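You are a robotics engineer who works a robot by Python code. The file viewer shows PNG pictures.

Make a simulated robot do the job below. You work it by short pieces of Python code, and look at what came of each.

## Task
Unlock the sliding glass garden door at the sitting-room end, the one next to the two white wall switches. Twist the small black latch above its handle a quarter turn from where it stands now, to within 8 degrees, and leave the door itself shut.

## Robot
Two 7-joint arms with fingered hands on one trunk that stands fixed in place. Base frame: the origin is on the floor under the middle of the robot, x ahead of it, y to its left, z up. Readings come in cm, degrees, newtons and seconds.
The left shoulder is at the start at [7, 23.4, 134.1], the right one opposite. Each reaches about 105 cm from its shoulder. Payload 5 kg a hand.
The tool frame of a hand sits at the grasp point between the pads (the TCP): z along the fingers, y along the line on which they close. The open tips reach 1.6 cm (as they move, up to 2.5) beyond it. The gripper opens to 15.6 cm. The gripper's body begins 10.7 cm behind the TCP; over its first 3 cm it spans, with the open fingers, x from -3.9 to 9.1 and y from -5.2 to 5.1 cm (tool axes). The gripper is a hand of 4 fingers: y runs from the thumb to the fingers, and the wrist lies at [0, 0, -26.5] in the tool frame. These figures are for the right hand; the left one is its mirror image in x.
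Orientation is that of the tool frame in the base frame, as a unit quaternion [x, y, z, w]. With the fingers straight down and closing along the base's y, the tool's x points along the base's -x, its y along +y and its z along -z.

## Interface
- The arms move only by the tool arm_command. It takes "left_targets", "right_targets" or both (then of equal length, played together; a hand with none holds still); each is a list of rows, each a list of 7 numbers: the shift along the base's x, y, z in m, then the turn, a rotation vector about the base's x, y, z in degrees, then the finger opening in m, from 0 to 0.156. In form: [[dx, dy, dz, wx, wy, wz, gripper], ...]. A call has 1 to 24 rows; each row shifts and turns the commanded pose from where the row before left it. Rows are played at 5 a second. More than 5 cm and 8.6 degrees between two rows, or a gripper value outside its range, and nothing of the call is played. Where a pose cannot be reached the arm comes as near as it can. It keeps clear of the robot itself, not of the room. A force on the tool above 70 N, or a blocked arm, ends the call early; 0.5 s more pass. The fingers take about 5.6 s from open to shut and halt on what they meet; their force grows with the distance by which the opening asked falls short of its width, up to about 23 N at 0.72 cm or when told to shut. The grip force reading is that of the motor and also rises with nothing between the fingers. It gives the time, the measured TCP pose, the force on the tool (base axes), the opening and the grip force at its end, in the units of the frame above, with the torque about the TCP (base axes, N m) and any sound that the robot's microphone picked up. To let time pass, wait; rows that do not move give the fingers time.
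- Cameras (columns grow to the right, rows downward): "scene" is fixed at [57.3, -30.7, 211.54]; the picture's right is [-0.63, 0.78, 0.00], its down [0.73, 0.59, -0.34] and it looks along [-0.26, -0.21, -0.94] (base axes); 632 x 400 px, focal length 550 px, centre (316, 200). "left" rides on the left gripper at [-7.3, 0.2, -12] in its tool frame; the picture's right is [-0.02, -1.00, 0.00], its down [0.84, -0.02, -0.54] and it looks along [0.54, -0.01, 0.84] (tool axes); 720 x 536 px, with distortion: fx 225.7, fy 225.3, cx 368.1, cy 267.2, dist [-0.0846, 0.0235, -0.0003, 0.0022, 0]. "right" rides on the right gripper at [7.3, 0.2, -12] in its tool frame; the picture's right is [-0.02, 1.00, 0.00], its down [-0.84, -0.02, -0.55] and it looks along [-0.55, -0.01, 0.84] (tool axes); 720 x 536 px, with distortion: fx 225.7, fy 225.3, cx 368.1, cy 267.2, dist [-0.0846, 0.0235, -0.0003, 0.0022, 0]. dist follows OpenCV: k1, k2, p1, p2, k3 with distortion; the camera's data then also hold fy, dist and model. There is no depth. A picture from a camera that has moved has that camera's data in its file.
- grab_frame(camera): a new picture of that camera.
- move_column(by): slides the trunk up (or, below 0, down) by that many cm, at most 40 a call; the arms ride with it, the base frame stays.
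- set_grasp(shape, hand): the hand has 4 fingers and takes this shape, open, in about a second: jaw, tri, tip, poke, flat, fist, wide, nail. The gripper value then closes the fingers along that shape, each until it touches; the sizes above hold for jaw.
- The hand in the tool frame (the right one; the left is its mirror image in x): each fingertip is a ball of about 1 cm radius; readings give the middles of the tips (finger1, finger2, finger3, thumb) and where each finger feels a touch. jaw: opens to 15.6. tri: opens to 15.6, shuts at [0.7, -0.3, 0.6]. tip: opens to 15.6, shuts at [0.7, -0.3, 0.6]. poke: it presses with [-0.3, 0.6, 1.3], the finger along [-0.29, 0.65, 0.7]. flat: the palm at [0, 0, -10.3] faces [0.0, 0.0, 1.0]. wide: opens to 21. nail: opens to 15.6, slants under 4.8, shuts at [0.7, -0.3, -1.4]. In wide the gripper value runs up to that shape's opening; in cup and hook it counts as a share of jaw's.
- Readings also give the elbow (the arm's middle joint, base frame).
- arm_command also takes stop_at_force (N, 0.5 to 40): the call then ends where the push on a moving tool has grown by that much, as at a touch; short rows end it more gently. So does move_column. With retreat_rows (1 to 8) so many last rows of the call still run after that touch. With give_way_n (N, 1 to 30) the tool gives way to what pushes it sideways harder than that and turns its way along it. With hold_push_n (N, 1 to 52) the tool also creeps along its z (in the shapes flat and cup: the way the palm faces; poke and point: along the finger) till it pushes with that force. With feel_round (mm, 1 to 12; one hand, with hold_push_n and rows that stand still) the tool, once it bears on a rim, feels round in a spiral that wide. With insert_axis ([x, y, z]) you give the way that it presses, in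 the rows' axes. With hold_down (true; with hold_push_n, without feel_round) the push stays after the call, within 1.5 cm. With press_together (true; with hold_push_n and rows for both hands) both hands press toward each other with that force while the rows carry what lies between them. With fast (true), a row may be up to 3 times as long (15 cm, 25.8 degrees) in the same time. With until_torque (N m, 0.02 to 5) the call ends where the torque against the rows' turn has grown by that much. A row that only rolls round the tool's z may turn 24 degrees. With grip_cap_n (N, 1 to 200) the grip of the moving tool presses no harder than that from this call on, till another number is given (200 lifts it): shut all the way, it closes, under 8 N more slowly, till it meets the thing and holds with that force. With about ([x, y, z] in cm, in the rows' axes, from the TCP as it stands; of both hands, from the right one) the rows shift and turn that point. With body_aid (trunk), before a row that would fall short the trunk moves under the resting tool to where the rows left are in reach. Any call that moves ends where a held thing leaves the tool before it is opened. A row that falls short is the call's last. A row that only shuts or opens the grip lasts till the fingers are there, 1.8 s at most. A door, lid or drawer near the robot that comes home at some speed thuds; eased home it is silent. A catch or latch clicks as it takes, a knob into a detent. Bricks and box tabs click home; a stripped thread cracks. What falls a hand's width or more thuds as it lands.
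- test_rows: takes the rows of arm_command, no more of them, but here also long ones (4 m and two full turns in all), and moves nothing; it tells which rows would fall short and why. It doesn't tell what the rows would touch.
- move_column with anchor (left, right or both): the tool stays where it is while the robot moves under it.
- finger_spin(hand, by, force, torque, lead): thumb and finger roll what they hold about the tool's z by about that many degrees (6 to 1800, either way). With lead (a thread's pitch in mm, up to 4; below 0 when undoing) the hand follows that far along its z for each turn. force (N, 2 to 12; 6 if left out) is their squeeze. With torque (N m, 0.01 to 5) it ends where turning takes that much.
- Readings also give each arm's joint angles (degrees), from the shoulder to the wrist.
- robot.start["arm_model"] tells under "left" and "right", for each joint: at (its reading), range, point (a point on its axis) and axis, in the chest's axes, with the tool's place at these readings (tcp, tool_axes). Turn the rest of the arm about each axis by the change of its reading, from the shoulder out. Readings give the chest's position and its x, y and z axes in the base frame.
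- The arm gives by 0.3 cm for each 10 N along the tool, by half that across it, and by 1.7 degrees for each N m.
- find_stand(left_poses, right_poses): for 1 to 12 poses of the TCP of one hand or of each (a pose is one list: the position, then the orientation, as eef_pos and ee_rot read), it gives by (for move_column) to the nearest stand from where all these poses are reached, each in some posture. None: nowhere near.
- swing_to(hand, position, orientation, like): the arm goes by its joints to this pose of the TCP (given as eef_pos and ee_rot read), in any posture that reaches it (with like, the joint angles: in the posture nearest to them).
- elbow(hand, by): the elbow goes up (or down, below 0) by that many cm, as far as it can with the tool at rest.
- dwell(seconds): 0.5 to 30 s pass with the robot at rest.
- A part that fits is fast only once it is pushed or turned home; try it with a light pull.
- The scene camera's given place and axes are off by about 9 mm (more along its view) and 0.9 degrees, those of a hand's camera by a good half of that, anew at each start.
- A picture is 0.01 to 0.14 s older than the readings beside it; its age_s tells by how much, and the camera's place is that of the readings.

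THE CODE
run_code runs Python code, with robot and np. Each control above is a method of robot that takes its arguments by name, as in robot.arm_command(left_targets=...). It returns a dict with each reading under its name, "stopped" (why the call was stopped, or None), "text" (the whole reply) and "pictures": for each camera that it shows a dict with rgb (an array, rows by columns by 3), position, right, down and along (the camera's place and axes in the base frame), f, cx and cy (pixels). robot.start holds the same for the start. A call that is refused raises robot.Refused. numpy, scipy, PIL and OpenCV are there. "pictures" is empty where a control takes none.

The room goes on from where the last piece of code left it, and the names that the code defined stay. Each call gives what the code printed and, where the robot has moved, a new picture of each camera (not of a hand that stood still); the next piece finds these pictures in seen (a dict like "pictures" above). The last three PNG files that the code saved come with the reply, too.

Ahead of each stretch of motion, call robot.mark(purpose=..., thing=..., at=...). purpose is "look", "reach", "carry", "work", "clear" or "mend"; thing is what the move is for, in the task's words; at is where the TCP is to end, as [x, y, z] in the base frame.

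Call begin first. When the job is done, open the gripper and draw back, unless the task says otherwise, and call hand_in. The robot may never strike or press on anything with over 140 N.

Request:
begin()

```text
The code runs in /workdir/runs/start0.
time_s: 0.0
left_eef_pos: [52.33, -8.65, 140.4]
left_ee_rot: [-0.002, 1.0, 0.002, 0.001]
left_contact_force: [-0.9, 0.0, -0.4]
left_wrist_torque: [0.01, -0.01, -0.02]
left_opening: 15.6
left_finger_force: 0.0
left_shape: jaw
left_fingertips: [[-2.23, 8.81, 0.63], [2.16, 8.85, 0.59], [2.23, -8.83, 0.6], [-2.25, -8.81, 0.65]]
left_joint angles: [110.7, 14.9, -75.0, 70.4, -75.5, 114.7, -28.3]
left_elbow: [39.24, 29.57, 147.1]
right_eef_pos: [41.96, -47.98, 144.51]
right_ee_rot: [-0.004, 1.0, 0.003, -0.001]
right_contact_force: [0.4, -0.4, -0.6]
right_wrist_torque: [-0.02, 0.0, 0.0]
right_opening: 15.59
right_finger_force: 0.1
right_shape: jaw
right_fingertips: [[2.16, 8.7, 0.62], [-2.24, 8.7, 0.56], [-2.18, -8.62, 0.62], [2.13, -8.6, 0.56]]
right_joint angles: [15.1, 130.0, 2.1, 90.3, -50.4, 107.4, 91.0]
right_elbow: [4.15, -50.24, 156.62]
trunk travel left (down, up): [-72.6, 21.4]
chest position: [-1.67, -2.5, 134.5]
chest axes: [[0.9999, 0.0, 0.0117], [-0.0002, 0.9998, 0.0192], [-0.0117, -0.0192, 0.9997]]
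at 0 s; pictures: scene, right, left
```

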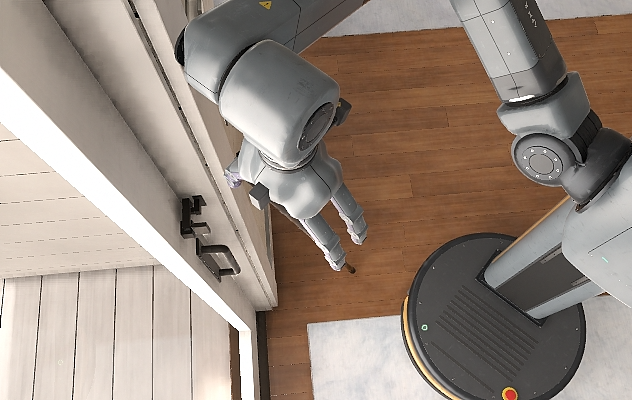

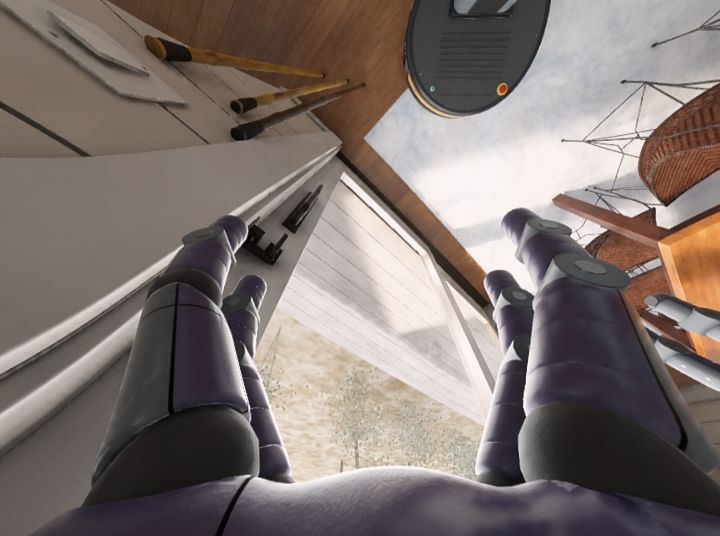

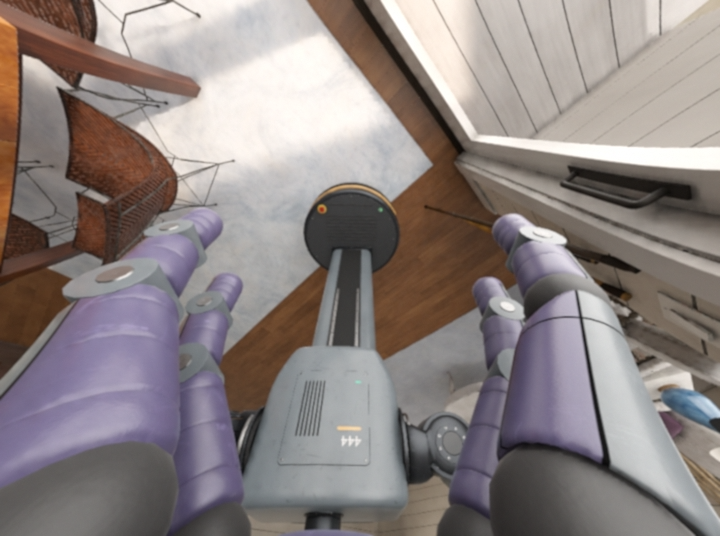

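```python
from PIL import Image
import cv2, json
S=robot.start
print(S.keys())
for k,p in S['pictures'].items():
    print(k,{a:(b if a!='rgb' else b.shape) for a,b in p.items()})
print(S['arm_model'])
def crop(p,box,sc,name):
    im=Image.fromarray(p['rgb']).crop(box)
    im=im.resize((im.width*sc,im.height*sc),Image.BICUBIC); im.save(name)
crop(S['pictures']['scene'],(150,170,290,310),7,'a.png')
crop(S['pictures']['right'],(220,160,360,300),7,'b.png')
crop(S['pictures']['left'],(520,120,720,320),5,'c.png')
```

```text
dict_keys(['stopped', 'text', 'time_s', 'left_eef_pos', 'left_ee_rot', 'left_contact_force', 'left_wrist_torque', 'left_opening', 'left_finger_force', 'left_shape', 'left_fingertips', 'left_joint angles', 'left_elbow', 'right_eef_pos', 'right_ee_rot', 'right_contact_force', 'right_wrist_torque', 'right_opening', 'right_finger_force', 'right_shape', 'right_fingertips', 'right_joint angles', 'right_elbow', 'trunk travel left (down, up)', 'chest position', 'chest axes', 'pictures', 'arm_model'])
scene {'position': array([ 57.3 , -30.7 , 211.54]), 'right': array([-0.6315,  0.7754,  0.    ]), 'down': array([ 0.7291,  0.5938, -0.3404]), 'along': array([-0.2639, -0.2149, -0.9403]), 'f': 549.5, 'cx': 316.0, 'cy': 200.0, 'age_s': 0.039, 'rgb': (400, 632, 3)}
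right {'position': array([ 34.72, -47.84, 156.45]), 'right': array([0.0171, 0.9998, 0.0047]), 'down': array([ 0.8401, -0.017 ,  0.5422]), 'along': array([ 0.5421, -0.0053, -0.8402]), 'f': 225.7, 'cx': 368.1, 'cy': 267.2, 'fy': 225.3, 'dist': array([-0.0846,  0.0235, -0.0003,  0.0022,  0.    ]), 'model': 'radial', 'age_s': 0.036, 'rgb': (536, 720, 3)}
left {'position': array([ 59.77,  -8.58, 152.41]), 'right': array([ 0.0245, -0.9997, -0.0038]), 'down': array([-0.8397, -0.0226,  0.5427]), 'along': array([-0.5427, -0.0101, -0.8399]), 'f': 225.7, 'cx': 368.1, 'cy': 267.2, 'fy': 225.3, 'dist': array([-0.0846,  0.0235, -0.0003,  0.0022,  0.    ]), 'model': 'radial', 'age_s': 0.014, 'rgb': (536, 720, 3)}
{'left': {'at': [110.71, 14.92, -74.98, 70.39, -75.49, 114.66, -28.31], 'range': [[-66.0, 170.0], [-23.0, 147.0], [-147.0, 147.0], [2.0, 144.0], [-164.0, 164.0], [-115.0, 115.0], [-172.0, 172.0]], 'point': [[8.56, 18.26, -0.9], [8.56, 25.92, -1.05], [18.13, 28.7, 2.39], [40.93, 32.16, 11.55], [49.54, 23.38, 18.07], [56.26, -2.38, 30.84], [56.14, -2.57, 25.34]], 'axis': [[0.0002, -0.9998, 0.0192], [-0.3427, 0.018, 0.9393], [-0.9077, -0.264, -0.3261], [0.3937, -0.2673, -0.8795], [-0.4412, 0.7844, -0.4359], [0.8793, 0.4749, -0.0354], [0.0212, 0.0353, 0.9992]], 'slides': [False, False, False, False, False, False, False], 'tcp': [55.69, -3.31, 4.4], 'tool_axes': [[-0.9998, -0.0011, 0.0213], [-0.0019, 0.9994, -0.0352], [-0.0212, -0.0353, -0.9992]]}, 'right': {'at': [15.11, 129.97, 2.11, 90.29, -50.42, 107.39, 90.98], 'range': [[-66.0, 170.0], [-23.0, 147.0], [-147.0, 147.0], [2.0, 144.0], [-164.0, 164.0], [-115.0, 115.0], [-172.0, 172.0]], 'point': [[8.57, -13.13, -0.3], [8.57, -20.79, -0.15], [6.88, -28.74, 6.56], [6.1, -47.2, 23.13], [18.59, -49.23, 28.91], [46.05, -41.51, 36.53],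 [45.91, -41.69, 31.03]], 'axis': [[0.0002, -0.9998, 0.0192], [-0.9684, -0.005, -0.2493], [-0.16, -0.7543, 0.6367], [-0.2267, 0.6559, 0.72], [0.9615, 0.0329, 0.2728], [-0.0248, 0.9991, -0.033], [-0.0262, -0.0337, -0.9991]], 'slides': [False, False, False, False, False, False, False], 'tcp': [45.36, -42.4, 10.09], 'tool_axes': [[-0.9996, -0.0069, 0.0265], [-0.0077, 0.9994, -0.0335], [-0.0262, -0.0337, -0.9991]]}}
at 0 s; pictures: a.png, b.png, c.png
```

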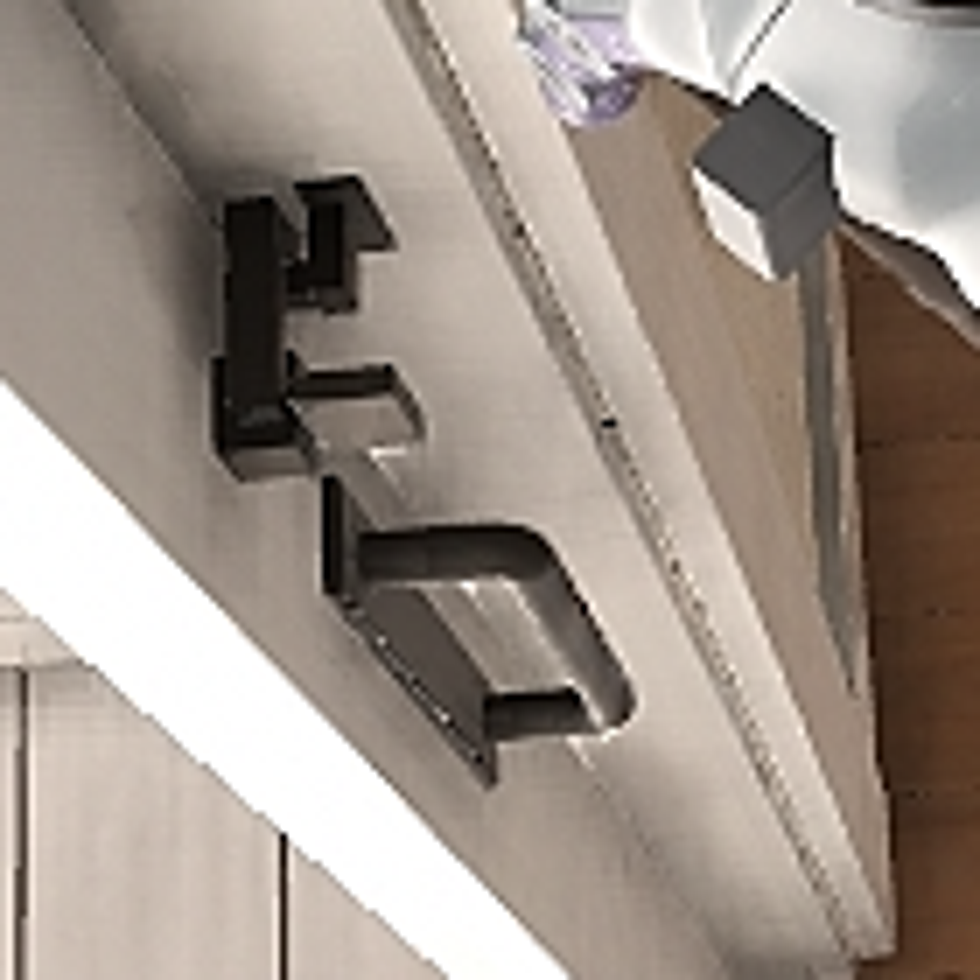

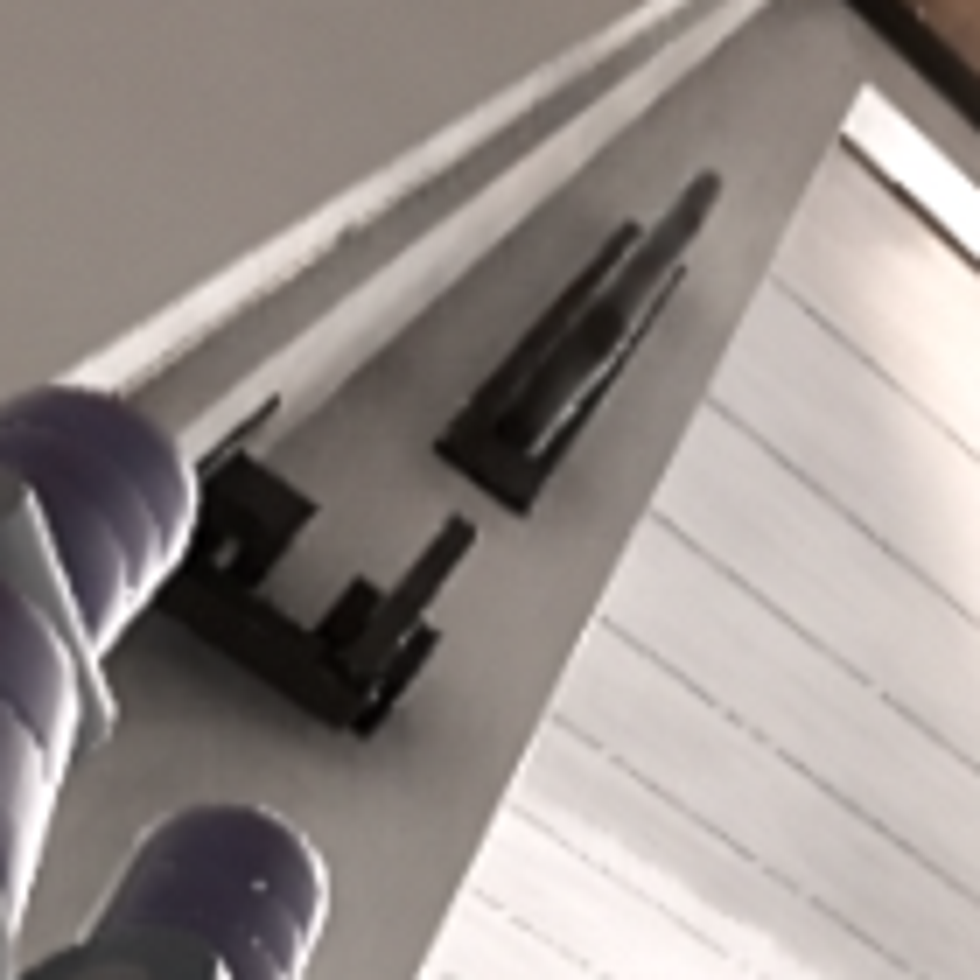

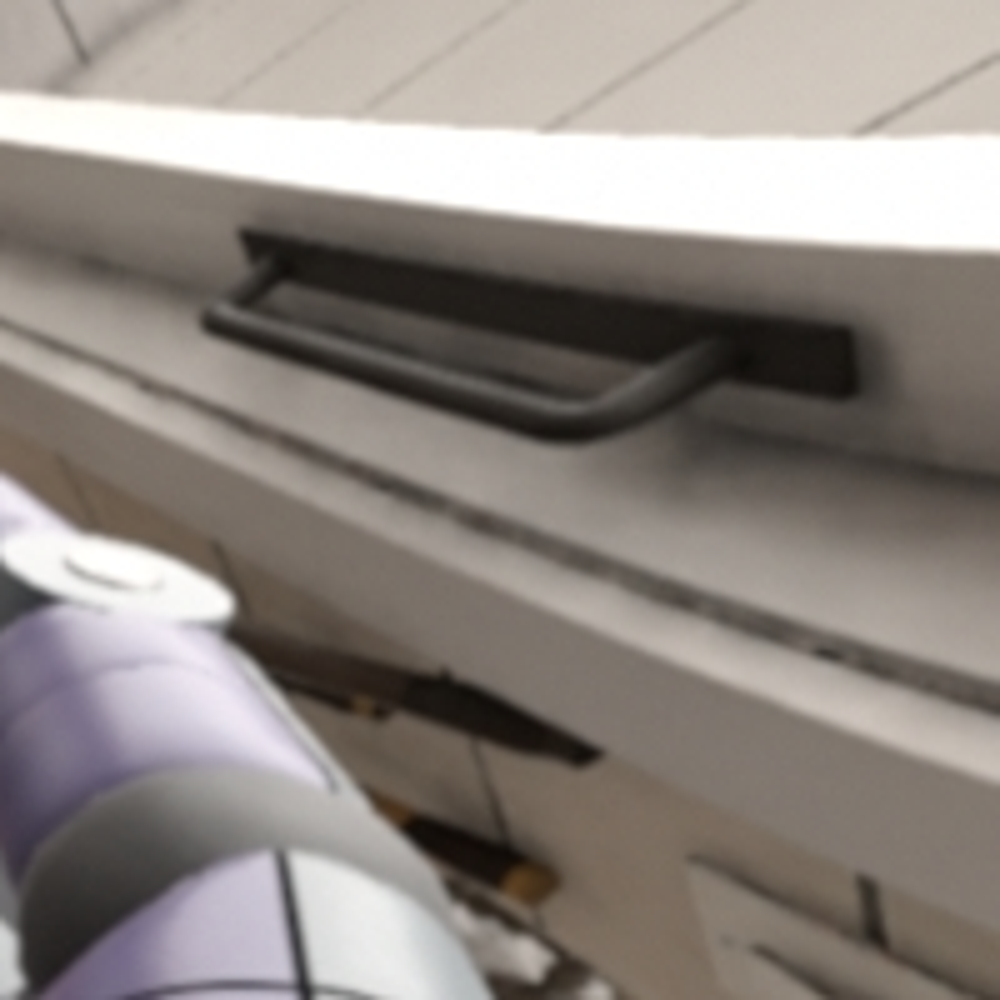

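```python
from scipy.spatial.transform import Rotation as Rot
np.set_printoptions(precision=2,suppress=True)
def Kd(p):
    return np.array([[p['f'],0,p['cx']],[0,p.get('fy',p['f']),p['cy']],[0,0,1.]]), np.array(p.get('dist',np.zeros(5)),float)
def Rc(p): return np.array([p['right'],p['down'],p['along']]).T
def ray(p,uv):
    K,d=Kd(p)
    xy=cv2.undistortPointsIter(np.array([[uv]],float),K,d,None,None,(3,100,1e-9))[0,0]
    v=Rc(p)@np.array([xy[0],xy[1],1]); return np.array(p['position'],float),v/np.linalg.norm(v)
def proj(p,X):
    K,d=Kd(p); X=np.atleast_2d(X).astype(float)
    c=(X-p['position'])@Rc(p)
    return cv2.projectPoints(c,np.zeros(3),np.zeros(3),K,d)[0][:,0]
def tri(rs):
    A=sum(np.eye(3)-np.outer(v,v) for o,v in rs); b=sum((np.eye(3)-np.outer(v,v))@o for o,v in rs)
    X=np.linalg.solve(A,b); return X,[round(float(np.linalg.norm(np.cross(X-o,v))),2) for o,v in rs]
P0=S['pictures']
a=lambda x,y:ray(P0['scene'],(150+x/7-.5,170+y/7-.5))
b=lambda x,y:ray(P0['right'],(220+x/7-.5,160+y/7-.5))
c=lambda x,y:ray(P0['left'],(520+x/5-.5,120+y/5-.5))
print('plate top jamb',tri([a(328,478),b(435,445),c(858,392)]))
print('plate top glass',tri([a(328,595),b(527,517),c(850,325)]))
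print('plate bot glass',tri([a(495,787),b(686,268),c(240,230)]))
print('tab bottom out',tri([a(425,435),b(468,520)]))
print('tab top out',tri([a(392,378),b(395,612)]))
print('bar end glass side',tri([a(226,420),b(345,730)]))
def floor(r,z=0):
    o,v=r; return o+v*(z-o[2])/v[2]
for uv in [(266,312),(269,399)]: print(floor(ray(P0['scene'],uv)))
for uv in [(340,153),(400,208),(485,297)]: print(floor(ray(P0['right'],uv)))
for uv in [(352,0),(458,152)]: print(floor(ray(P0['left'],uv)))
crop(P0['scene'],(0,0,632,400),2,'a.png')
crop(P0['right'],(0,0,720,536),2,'b.png')
im=Image.fromarray((255*(P0['scene']['rgb']/255.)**0.5).astype(np.uint8)).crop((170,185,225,245)).resize((55*16,60*16),Image.BICUBIC); im.save('c.png')
```

```text
plate top jamb (array([ 50.57, -65.07, 114.63]), [0.94, 0.33, 0.65])
plate top glass (array([ 52.81, -62.83, 114.71]), [0.89, 0.35, 0.61])
plate bot glass (array([ 52.63, -62.92,  88.87]), [0.92, 0.54, 0.52])
tab bottom out (array([ 48.33, -60.17, 125.75]), [0.02, 0.02])
tab top out (array([ 48.27, -60.21, 130.07]), [0.03, 0.03])
bar end glass side (array([ 51.3 , -62.43, 129.42]), [0.16, 0.16])
[ 45.18 -65.15   0.  ]
[ 68.07 -43.86   0.  ]
[ 49.27 -65.2    0.  ]
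[ 86.02 -25.36   0.  ]
[170.76  58.71   0.  ]
[112.55   1.34   0.  ]
[ 47.65 -63.73   0.  ]
at 0 s; pictures: a.png, b.png, c.png
```

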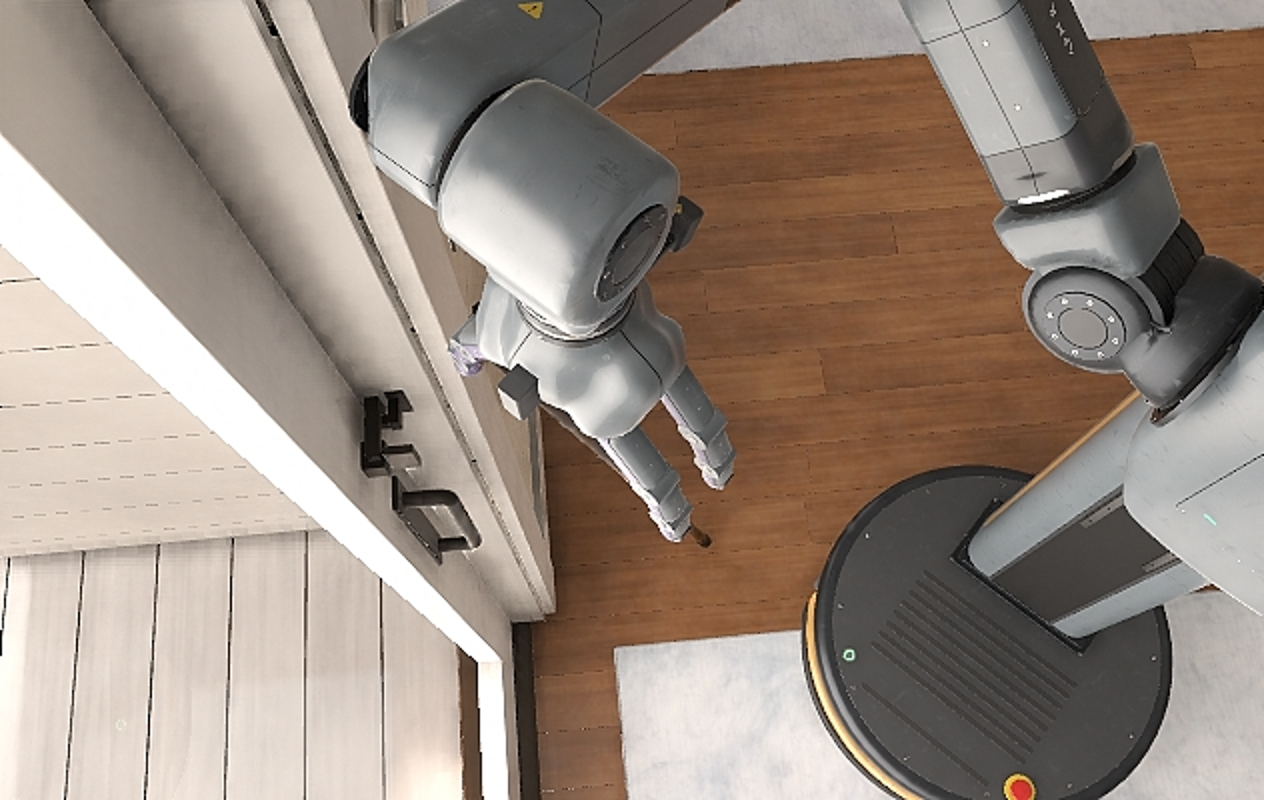

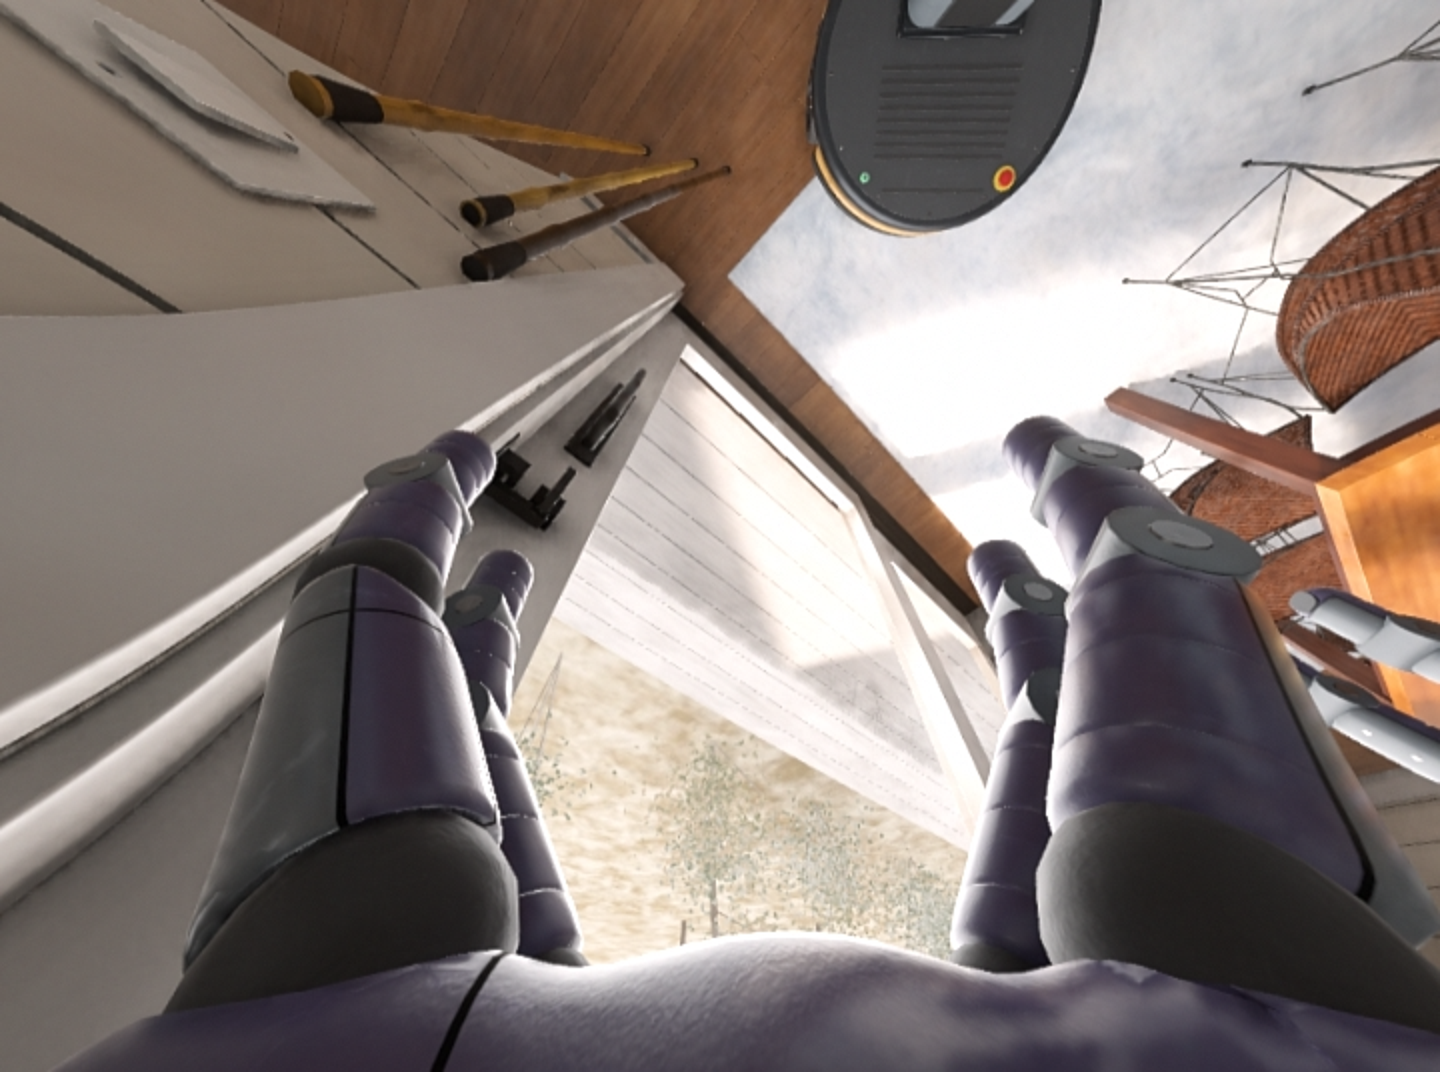

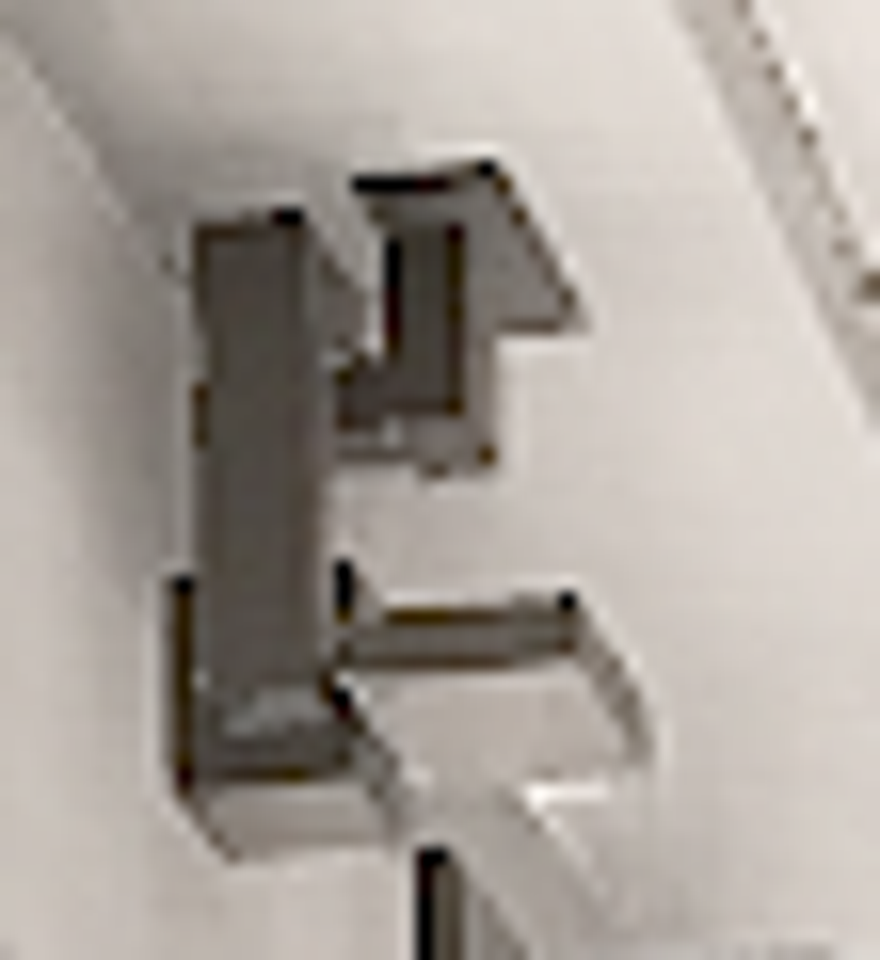

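```python
ang=np.radians(45)
U=np.array([-np.cos(ang),-np.sin(ang),0]); N=np.array([-np.sin(ang),np.cos(ang),0]); Z=np.array([0,0,1.])
O=np.array([51.9,-64.0,0])
def D(X): X=np.asarray(X)-O; return np.stack([X@U,X@N,X@Z],-1)
def W(u,n,z): return O+u*U+n*N+z*Z
def ortho(p,org,e1,e2,r1,r2,sc,gam=1):
    g1,g2=np.meshgrid(np.arange(r1[0],r1[1],1/sc),np.arange(r2[0],r2[1],1/sc))
    X=org+g1[...,None]*e1+g2[...,None]*e2
    uv=proj(p,X.reshape(-1,3)).reshape(g1.shape+(2,)).astype(np.float32)
    im=cv2.remap(p['rgb'],uv[...,0],uv[...,1],cv2.INTER_CUBIC)
    return (255*(im/255.)**gam).astype(np.uint8)
ims=[ortho(P0[k],O,U,N,(-180,40),(-20,45),5) for k in P0]
Image.fromarray(np.vstack(ims)).save('a.png')
ims=[ortho(P0[k],W(0,0,130),U,N,(-12,28),(-5,25),20,0.7) for k in ['scene','right']]
Image.fromarray(np.vstack(ims)).save('b.png')
print(D([48.33,-60.17,125.75]),D([48.27,-60.21,130.07]),D([50.57,-65.07,114.63]),D([52.81,-62.83,114.71]))
for k in ['left_eef_pos','right_eef_pos','left_elbow','right_elbow']: print(k,D(S[k]))
print('shoulders',D([7,23.4,134]),D([7,-23.4,134]))
def Rtool(xdir):
    z=-N; x=np.array(xdir,float); return Rot.from_matrix(np.array([x,np.cross(z,x),z]).T)
for hand in ['left','right']:
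  for nm,x in [('up',Z),('down',-Z)]:
    R0=Rtool(x); R1=Rot.from_rotvec(N*np.pi/2)*R0
    ps=[list(W(0,14,128))+list(R0.as_quat()),list(W(0,4.3,128))+list(R0.as_quat()),list(W(0,4.3,128))+list(R1.as_quat()),list(W(0,14,128))+list(R1.as_quat())]
    r=robot.find_stand(**{hand+'_poses':ps}); print(hand,nm,r['text'])
```

```text
[ -0.18   5.23 125.75] [ -0.11   5.25 130.07] [  1.7    0.18 114.63] [ -1.47   0.18 114.71]
left_eef_pos [-39.44  38.83 140.4 ]
right_eef_pos [ -4.3   18.36 144.51]
left_elbow [-57.21  75.12 147.1 ]
right_elbow [ 24.03  43.49 156.62]
shoulders [-30.05  93.55 134.  ] [  3.04  60.46 134.  ]
left up by: None
left down by: None
right up by: 20.0
right down by: 20.0
at 0 s; pictures: scene, a.png, b.png
```

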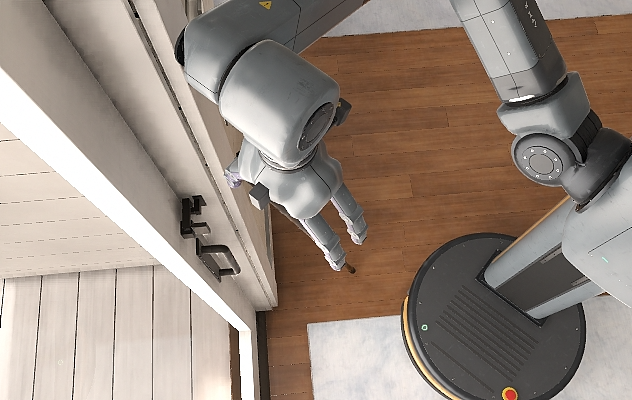

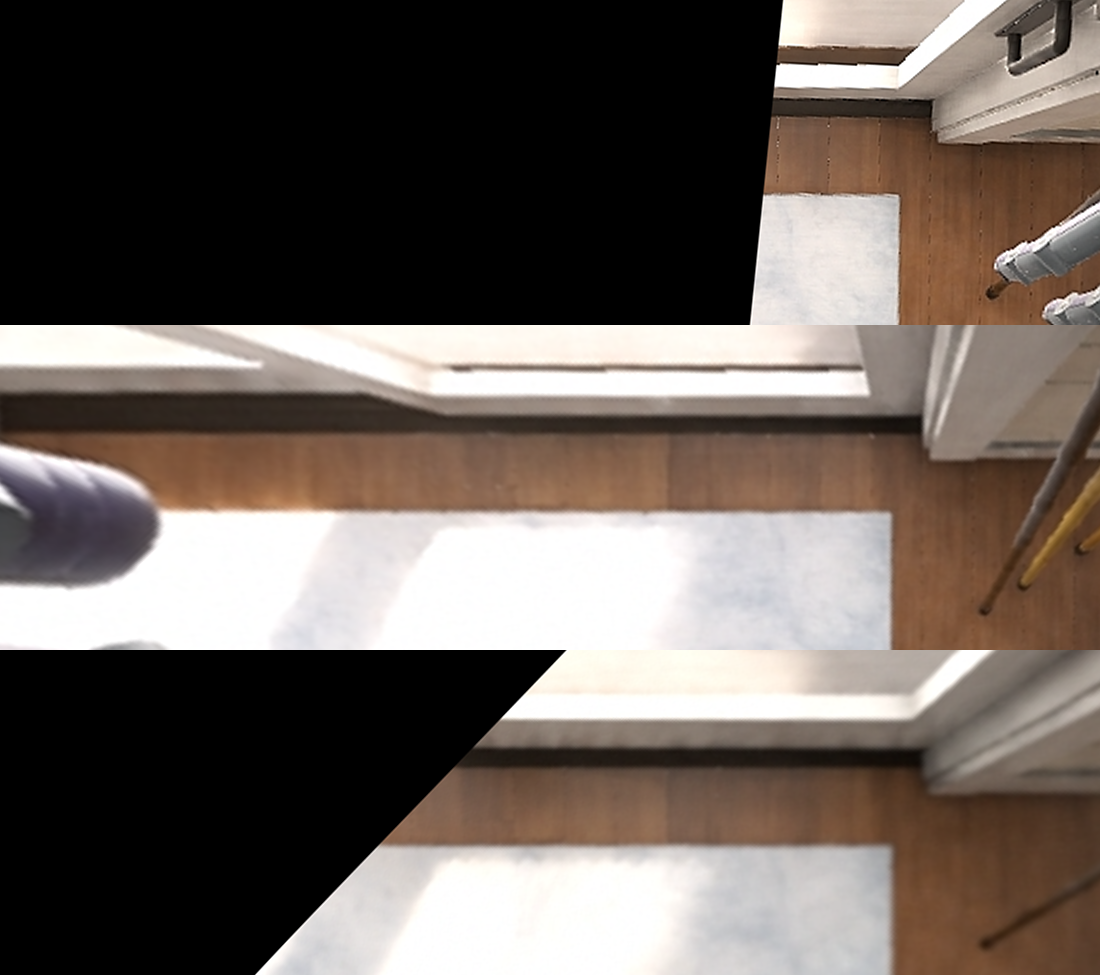

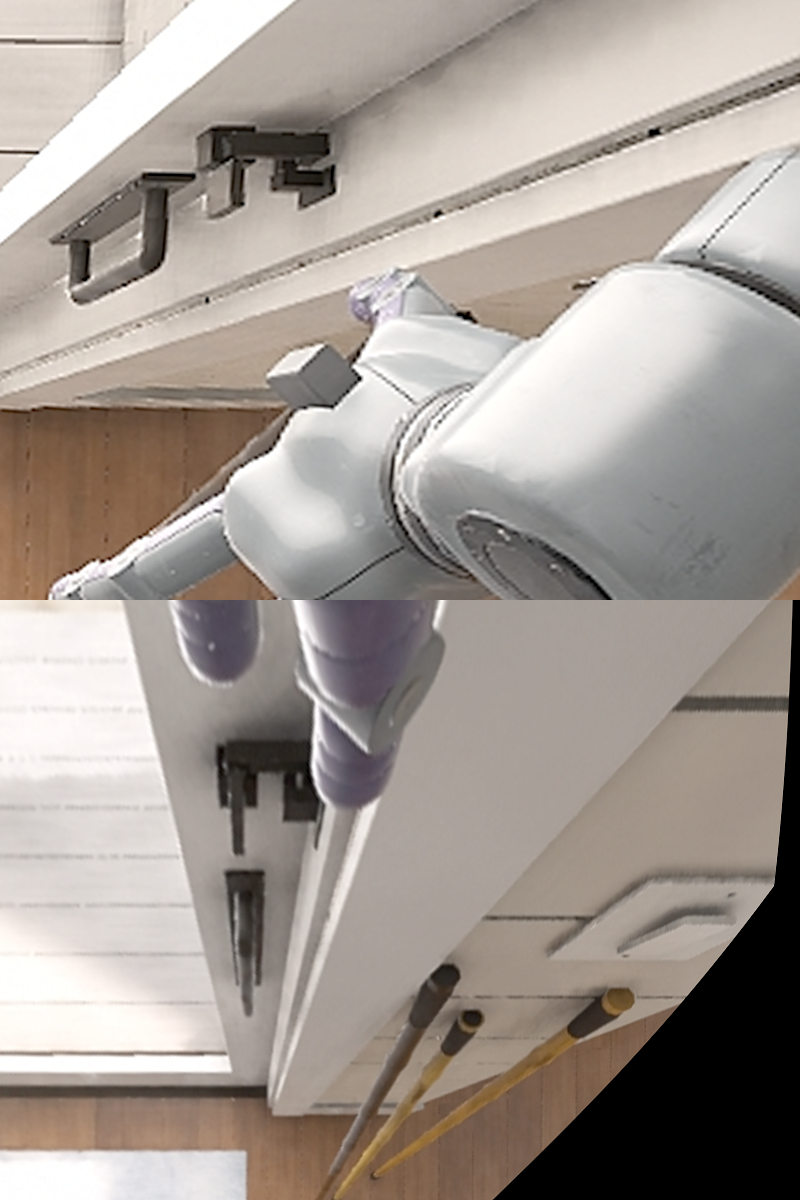

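```python
from scipy.optimize import least_squares
from scipy.spatial.transform import Slerp
M=S['arm_model']['right']
q0=np.array(M['at']); rng=np.array(M['range']); pts=np.array(M['point']); axs=np.array(M['axis'])
Cp=np.array(S['chest position']); Ca=np.array(S['chest axes']).T
def fk(q,dz=0):
    R=np.eye(3); t=np.zeros(3); js=[]
    for i in range(7):
        js.append(R@pts[i]+t)
        Ri=Rot.from_rotvec(axs[i]/np.linalg.norm(axs[i])*np.radians(q[i]-q0[i])).as_matrix()
        t=t+R@(pts[i]-Ri@pts[i]); R=R@Ri
    c=Cp+dz*Z
    return Ca@(R@np.array(M['tcp'])+t)+c, Ca@R@np.array(M['tool_axes']).T, np.array(js)@Ca.T+c
print(fk(q0))
def ik(p,R,dz,qi,w=0.002):
    def f(q):
        pp,RR,_=fk(q,dz)
        return np.r_[pp-p,30*Rot.from_matrix(RR@R.as_matrix().T).as_rotvec(),w*(q-qi)]
    s=least_squares(f,np.clip(qi,rng[:,0]+1.01,rng[:,1]-1.01),bounds=(rng[:,0]+1,rng[:,1]-1))
    return s.x,np.linalg.norm(s.fun[:6])
p_s=np.array(S['right_eef_pos']); R_s=Rot.from_quat(S['right_ee_rot'])
R0=Rtool(-Z)
print('turn',np.degrees((R0*R_s.inv()).magnitude()))
for dz in [-35,-25,-15,0,10,15,20]:
    q=q0.copy(); sl=Slerp([0,1],Rot.concatenate([R_s,R0])); worst=0
    for t in np.linspace(0,1,11):
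        q,e=ik(p_s+(W(0,11,128)-p_s)*t,sl(t),dz*t,q); worst=max(worst,e)
    print(dz,'pre',q.round(),round(worst,2),round(e,2),D(fk(q,dz)[2][3]))
    q,e=ik(W(0,4.3,128),R0,dz,q); print('   grasp',q.round(),round(e,2),D(fk(q,dz)[2][3]))
def row(p0,R0_,p1,R1_,g): return list((np.array(p1)-p0)/100)+list(np.degrees((R1_*R0_.inv()).as_rotvec()))+[g]
r=robot.test_rows(right_targets=[row(p_s,R_s,W(0,11,128),R0,.04),row(W(0,11,128),R0,W(0,4.3,128),R0,.04),[0,0,0,*(N*90),.04]])
print(r['text'])
```

```text
(array([ 43.58, -45.09, 144.3 ]), array([[-1.  , -0.01, -0.01],
       [-0.01,  1.  , -0.01],
       [ 0.01, -0.01, -1.  ]]), array([[  6.91, -15.62, 134.05],
       [  6.91, -23.28, 134.05],
       [  5.14, -31.36, 140.59],
       [  4.17, -50.13, 156.79],
       [ 16.59, -52.28, 162.67],
       [ 43.96, -44.7 , 170.76],
       [ 43.88, -44.78, 165.26]]))
turn 98.80734402259435
-35 pre [  62.  134.  -14.  125. -115.   65.  151.] 0.0 0.0 [ 35.05  56.34 113.26]
   grasp [  55.  130.  -16.  118. -121.   61.  152.] 0.0 [ 33.81  52.49 114.27]
-25 pre [  70.  135.  -29.  138. -125.   64.  161.] 0.0 0.0 [ 36.51  57.59 119.77]
   grasp [  64.  129.  -31.  130. -133.   61.  161.] 0.0 [ 35.5   53.   120.59]
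-15 pre [  67.  137.  -38.  143. -134.   62.  171.] 2.86 2.86 [ 36.13  57.65 130.91]
   grasp [  72.  128.  -49.  139. -148.   62.  171.] 0.0 [ 36.45  52.89 127.35]
0 pre [  89.  123.  -80.  143. -163.   67.  171.] 7.86 7.86 [ 36.79  50.35 134.84]
   grasp [  89.  126.  -80.  143. -163.   62.  171.] 3.55 [ 37.28  52.15 134.93]
10 pre [ 120.  146. -112.  143. -163.   45.  143.] 9.22 9.22 [ 35.06  61.29 129.26]
   grasp [ 128.  146. -116.  139. -163.   46.  137.] 7.23 [ 33.38  59.7  126.06]
15 pre [ 116.  146. -114.  143. -163.   44.  146.] 10.6 10.6 [ 35.75  62.   135.89]
   grasp [ 126.  146. -119.  136. -163.   41.  137.] 9.11 [ 33.63  60.06 131.49]
20 pre [ 113.  146. -115.  143. -163.   44.  147.] 12.4 12.4 [ 36.19  62.49 142.12]
   grasp [ 126.  146. -123.  131. -163.   35.  136.] 10.83 [ 33.56  60.13 136.36]
right hand would fall short: row 1, 2, 3 (row 1: joint 4 at its end (1 is at the shoulder); short by 5.5 cm and 30.0 degrees; another posture of the arm reaches the last pose; with body_aid the robot looks for a place from which the rows are in reach)
right fingertips at the last pose, as now bent (base frame): [[48.0, -62.6, 119.0], [51.1, -59.5, 119.0], [51.1, -59.5, 136.4], [48.0, -62.6, 136.4]]
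at 0 s; pictures: scene
```

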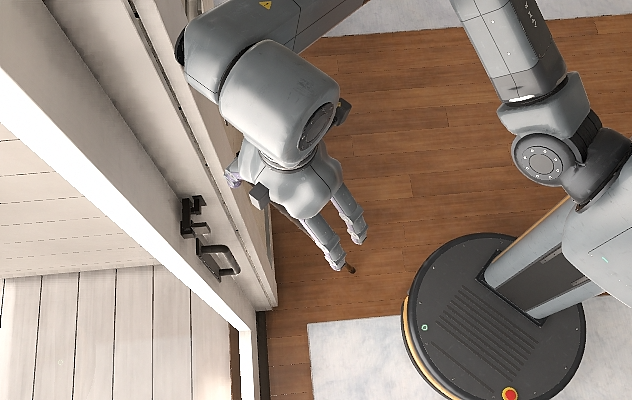

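```python
pre=W(-0.1,10.5,130)
robot.mark(purpose='reach',thing='small black latch above the door handle',at=[float(v) for v in pre])
r=robot.move_column(by=-27)
print(r['text'])
def pose(r): return np.array(r['right_eef_pos']),Rot.from_quat(r['right_ee_rot'])
p1,R1=pose(r); print(D(p1))
n=24; sl=Slerp([0,1],Rot.concatenate([R1,R0]))
ts=np.linspace(0,1,n+1); ss=ts*ts*(3-2*ts)
rows=[row(p1+(pre-p1)*ss[i],sl(ss[i]),p1+(pre-p1)*ss[i+1],sl(ss[i+1]),max(0.03,0.156-0.0056*(i+1))) for i in range(n)]
print(robot.test_rows(right_targets=rows)['text'])
for i in range(0,n+1,3):
    g=max(3,15.6-.56*max(i-2,0))/2+1
    tp=np.array([[x,y,.6] for x in (-2.2,2.2) for y in (-g,g)])
    d=D(p1+(pre-p1)*ss[i]+sl(ss[i]).apply(tp)); print(i,d[d[:,1].argmin()],d[d[:,0].argmax()])
```

```text
time_s: 3.9
left_eef_pos: [52.31, -8.52, 113.44]
left_ee_rot: [-0.002, 1.0, 0.003, 0.002]
left_contact_force: [-0.1, 0.0, 0.3]
left_wrist_torque: [0.0, 0.0, -0.02]
left_opening: 15.6
left_finger_force: 0.1
left_shape: jaw
left_fingertips: [[-2.23, 8.81, 0.63], [2.16, 8.85, 0.59], [2.23, -8.83, 0.6], [-2.25, -8.81, 0.65]]
left_joint angles: [110.8, 14.6, -74.9, 70.7, -75.4, 114.6, -27.6]
left_elbow: [39.24, 29.0, 120.34]
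right_eef_pos: [42.05, -47.71, 117.33]
right_ee_rot: [-0.004, 1.0, 0.003, -0.001]
right_contact_force: [0.5, 0.2, -0.1]
right_wrist_torque: [0.01, -0.04, -0.03]
right_opening: 15.59
right_finger_force: 0.0
right_shape: jaw
right_fingertips: [[2.16, 8.7, 0.62], [-2.24, 8.7, 0.56], [-2.18, -8.62, 0.62], [2.13, -8.6, 0.56]]
right_joint angles: [15.7, 129.5, 1.7, 90.5, -50.9, 107.6, 90.8]
right_elbow: [4.32, -50.64, 129.7]
trunk travel left (down, up): [-45.6, 48.4]
chest position: [-1.31, -2.01, 107.48]
chest axes: [[0.9999, -0.0002, 0.0119], [0.0, 0.9998, 0.0192], [-0.0119, -0.0192, 0.9997]]
[ -4.55  18.48 117.33]
every row is in reach
right fingertips at the last pose, as now bent (base frame): [[51.3, -50.7, 127.7], [51.3, -50.7, 132.1], [39.0, -63.0, 132.1], [39.0, -63.0, 127.7]]
0 [  0.05  10.67 116.67] [  3.19  13.76 116.68]
3 [  0.23  10.62 117.58] [  3.28  13.78 117.31]
6 [  0.62  10.62 119.85] [  3.4   13.88 118.83]
9 [  1.36  10.52 122.78] [  3.67  13.67 120.74]
12 [  2.19  10.44 125.75] [  3.87  13.12 122.69]
15 [  2.86  10.36 128.36] [  3.88  12.24 124.51]
18 [  3.2   10.21 130.37] [  3.67  11.2  126.11]
21 [  3.11  10.01 131.7 ] [  3.23  10.29 127.31]
24 [  2.54   9.9  132.2 ] [  2.54   9.9  132.2 ]
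at 4 s; pictures: scene, right, left
```

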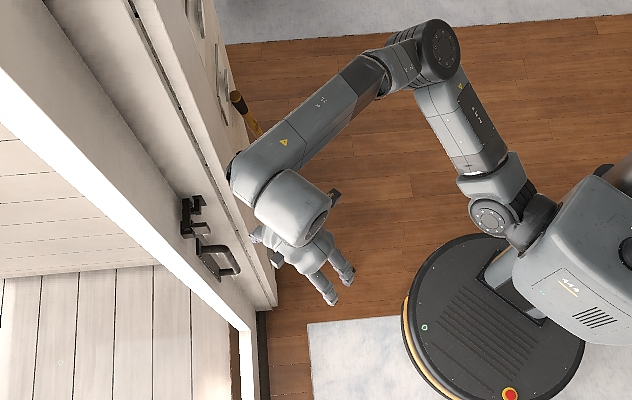

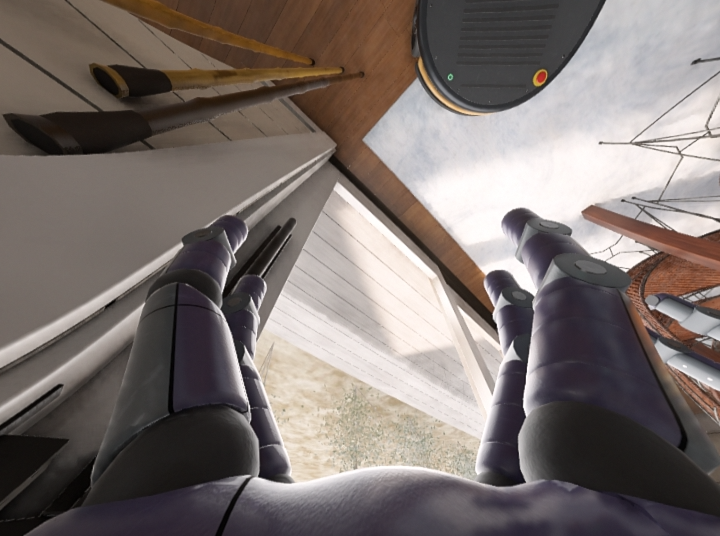

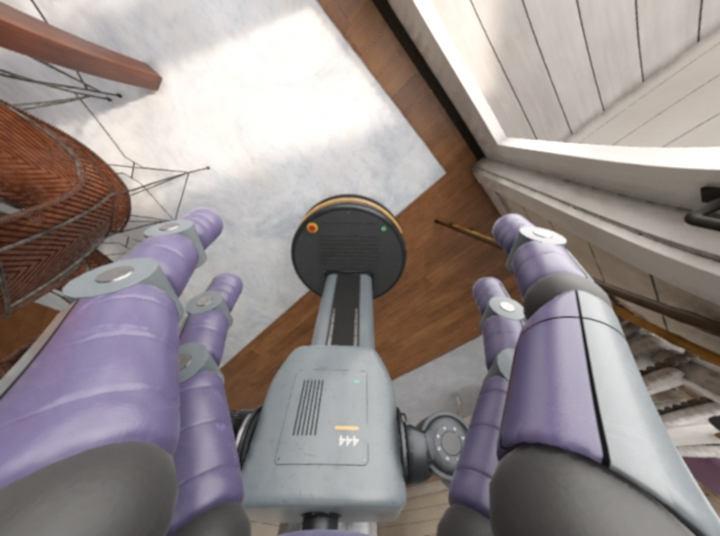

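```python
P1=dict(seen)
r=robot.arm_command(right_targets=rows)
def show(r):
    print('stopped:',r['stopped'])
    print('\n'.join(l for l in r['text'].split('\n') if not l.startswith('left_')))
    p,R=pose(r); print('door frame',D(p),'rot from R0 (u,n,z)',np.degrees((R*R0.inv()).as_rotvec())@np.array([U,N,Z]).T)
    print('tips',D(p+R.apply(np.array(r['right_fingertips']))))
show(r); r2=r
P2=robot.grab_frame(camera='right')['pictures']['right']
def cropg(p,box,sc,name,g=0.6):
    im=Image.fromarray((255*(p['rgb']/255.)**g).astype(np.uint8)).crop(box)
    im.resize((im.width*sc,im.height*sc),Image.BICUBIC).save(name)
cropg(P2,(300,140,450,290),7,'a.png')
```

```text
stopped: None
time_s: 9.9
right_eef_pos: [44.69, -56.4, 130.0]
right_ee_rot: [0.272, 0.656, -0.268, 0.651]
right_contact_force: [1.0, 0.9, -0.6]
right_wrist_torque: [-0.01, 0.02, -0.01]
right_opening: 2.98
right_finger_force: 0.1
right_shape: jaw
right_fingertips: [[2.16, 2.48, 0.6], [-2.19, 2.38, 0.64], [-2.19, -2.42, 0.59], [2.29, -2.37, 0.6]]
right_joint angles: [64.9, 125.8, -18.6, 133.3, -124.4, 73.3, 155.8]
right_elbow: [-9.44, -52.47, 118.29]
right joints allow a turn about the tool's z of: [20.0, -330.0]
trunk travel left (down, up): [-45.6, 48.4]
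chest position: [-1.28, -2.0, 107.48]
chest axes: [[0.9999, -0.0002, 0.0116], [0.0, 0.9998, 0.0191], [-0.0116, -0.0191, 0.9998]]
door frame [ -0.28  10.47 130.  ] rot from R0 (u,n,z) [-0.5  -0.14  0.1 ]
tips [[ -2.76   9.9  127.84]
 [ -2.65   9.82 132.19]
 [  2.15   9.86 132.18]
 [  2.09   9.89 127.7 ]]
at 10 s; pictures: scene, right, a.png
```

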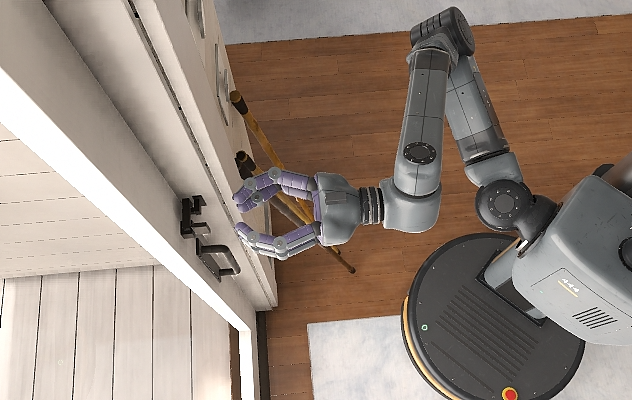

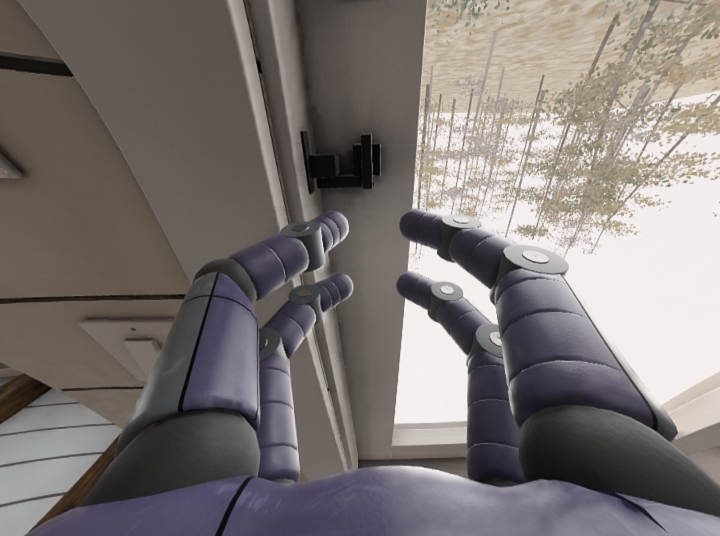

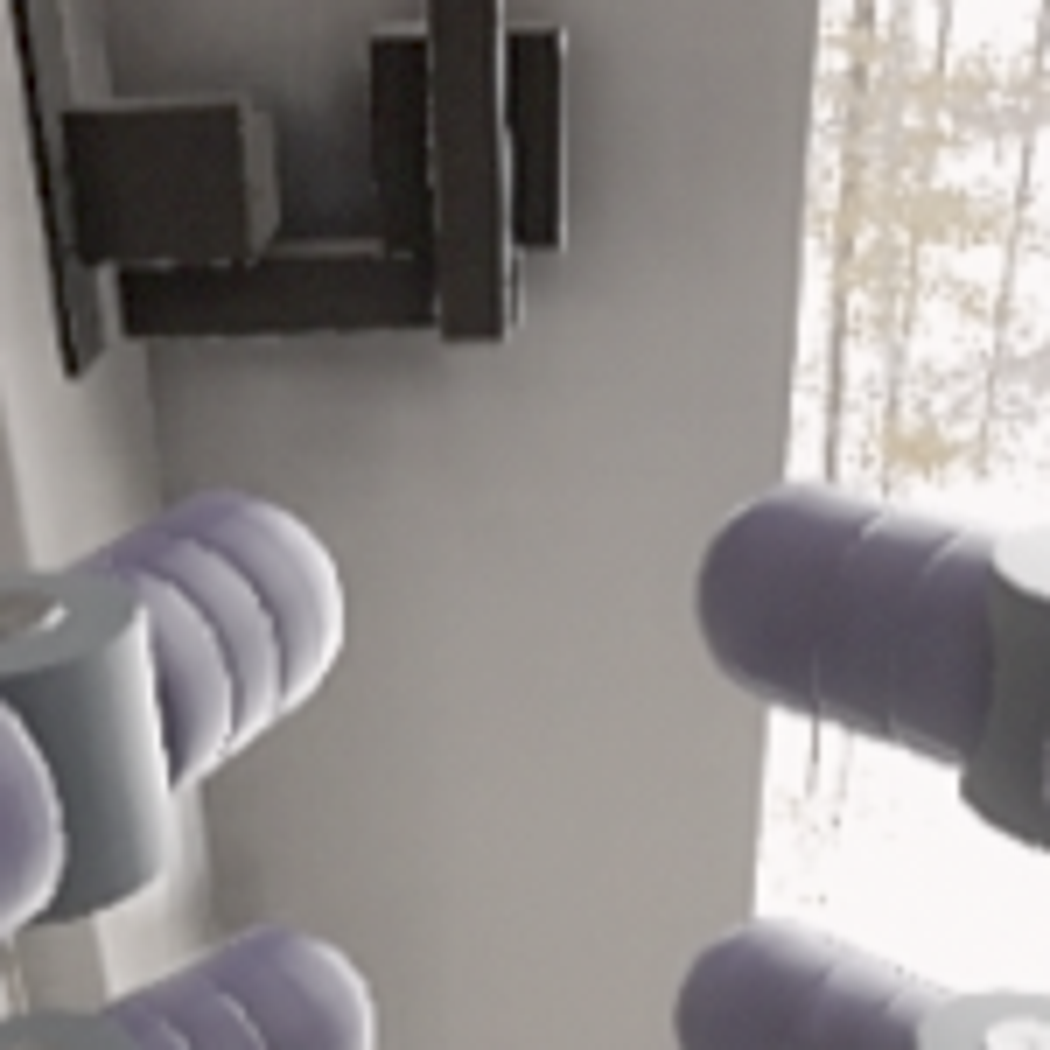

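```python
S2=seen['scene']
def avg(cam,n=6):
    ps=[robot.grab_frame(camera=cam)['pictures'][cam] for _ in range(n)]
    p=dict(ps[0]); p['rgb']=np.mean([q['rgb'] for q in ps],0).round().astype(np.uint8); return p
cropg(P2,(295,125,390,200),13,'a.png',0.5)
cropg(S2,(170,155,330,290),8,'b.png',0.8)
cropg(P2,(180,190,580,390),3,'c.png',0.8)
```

```text
at 10 s; pictures: a.png, b.png, c.png
```

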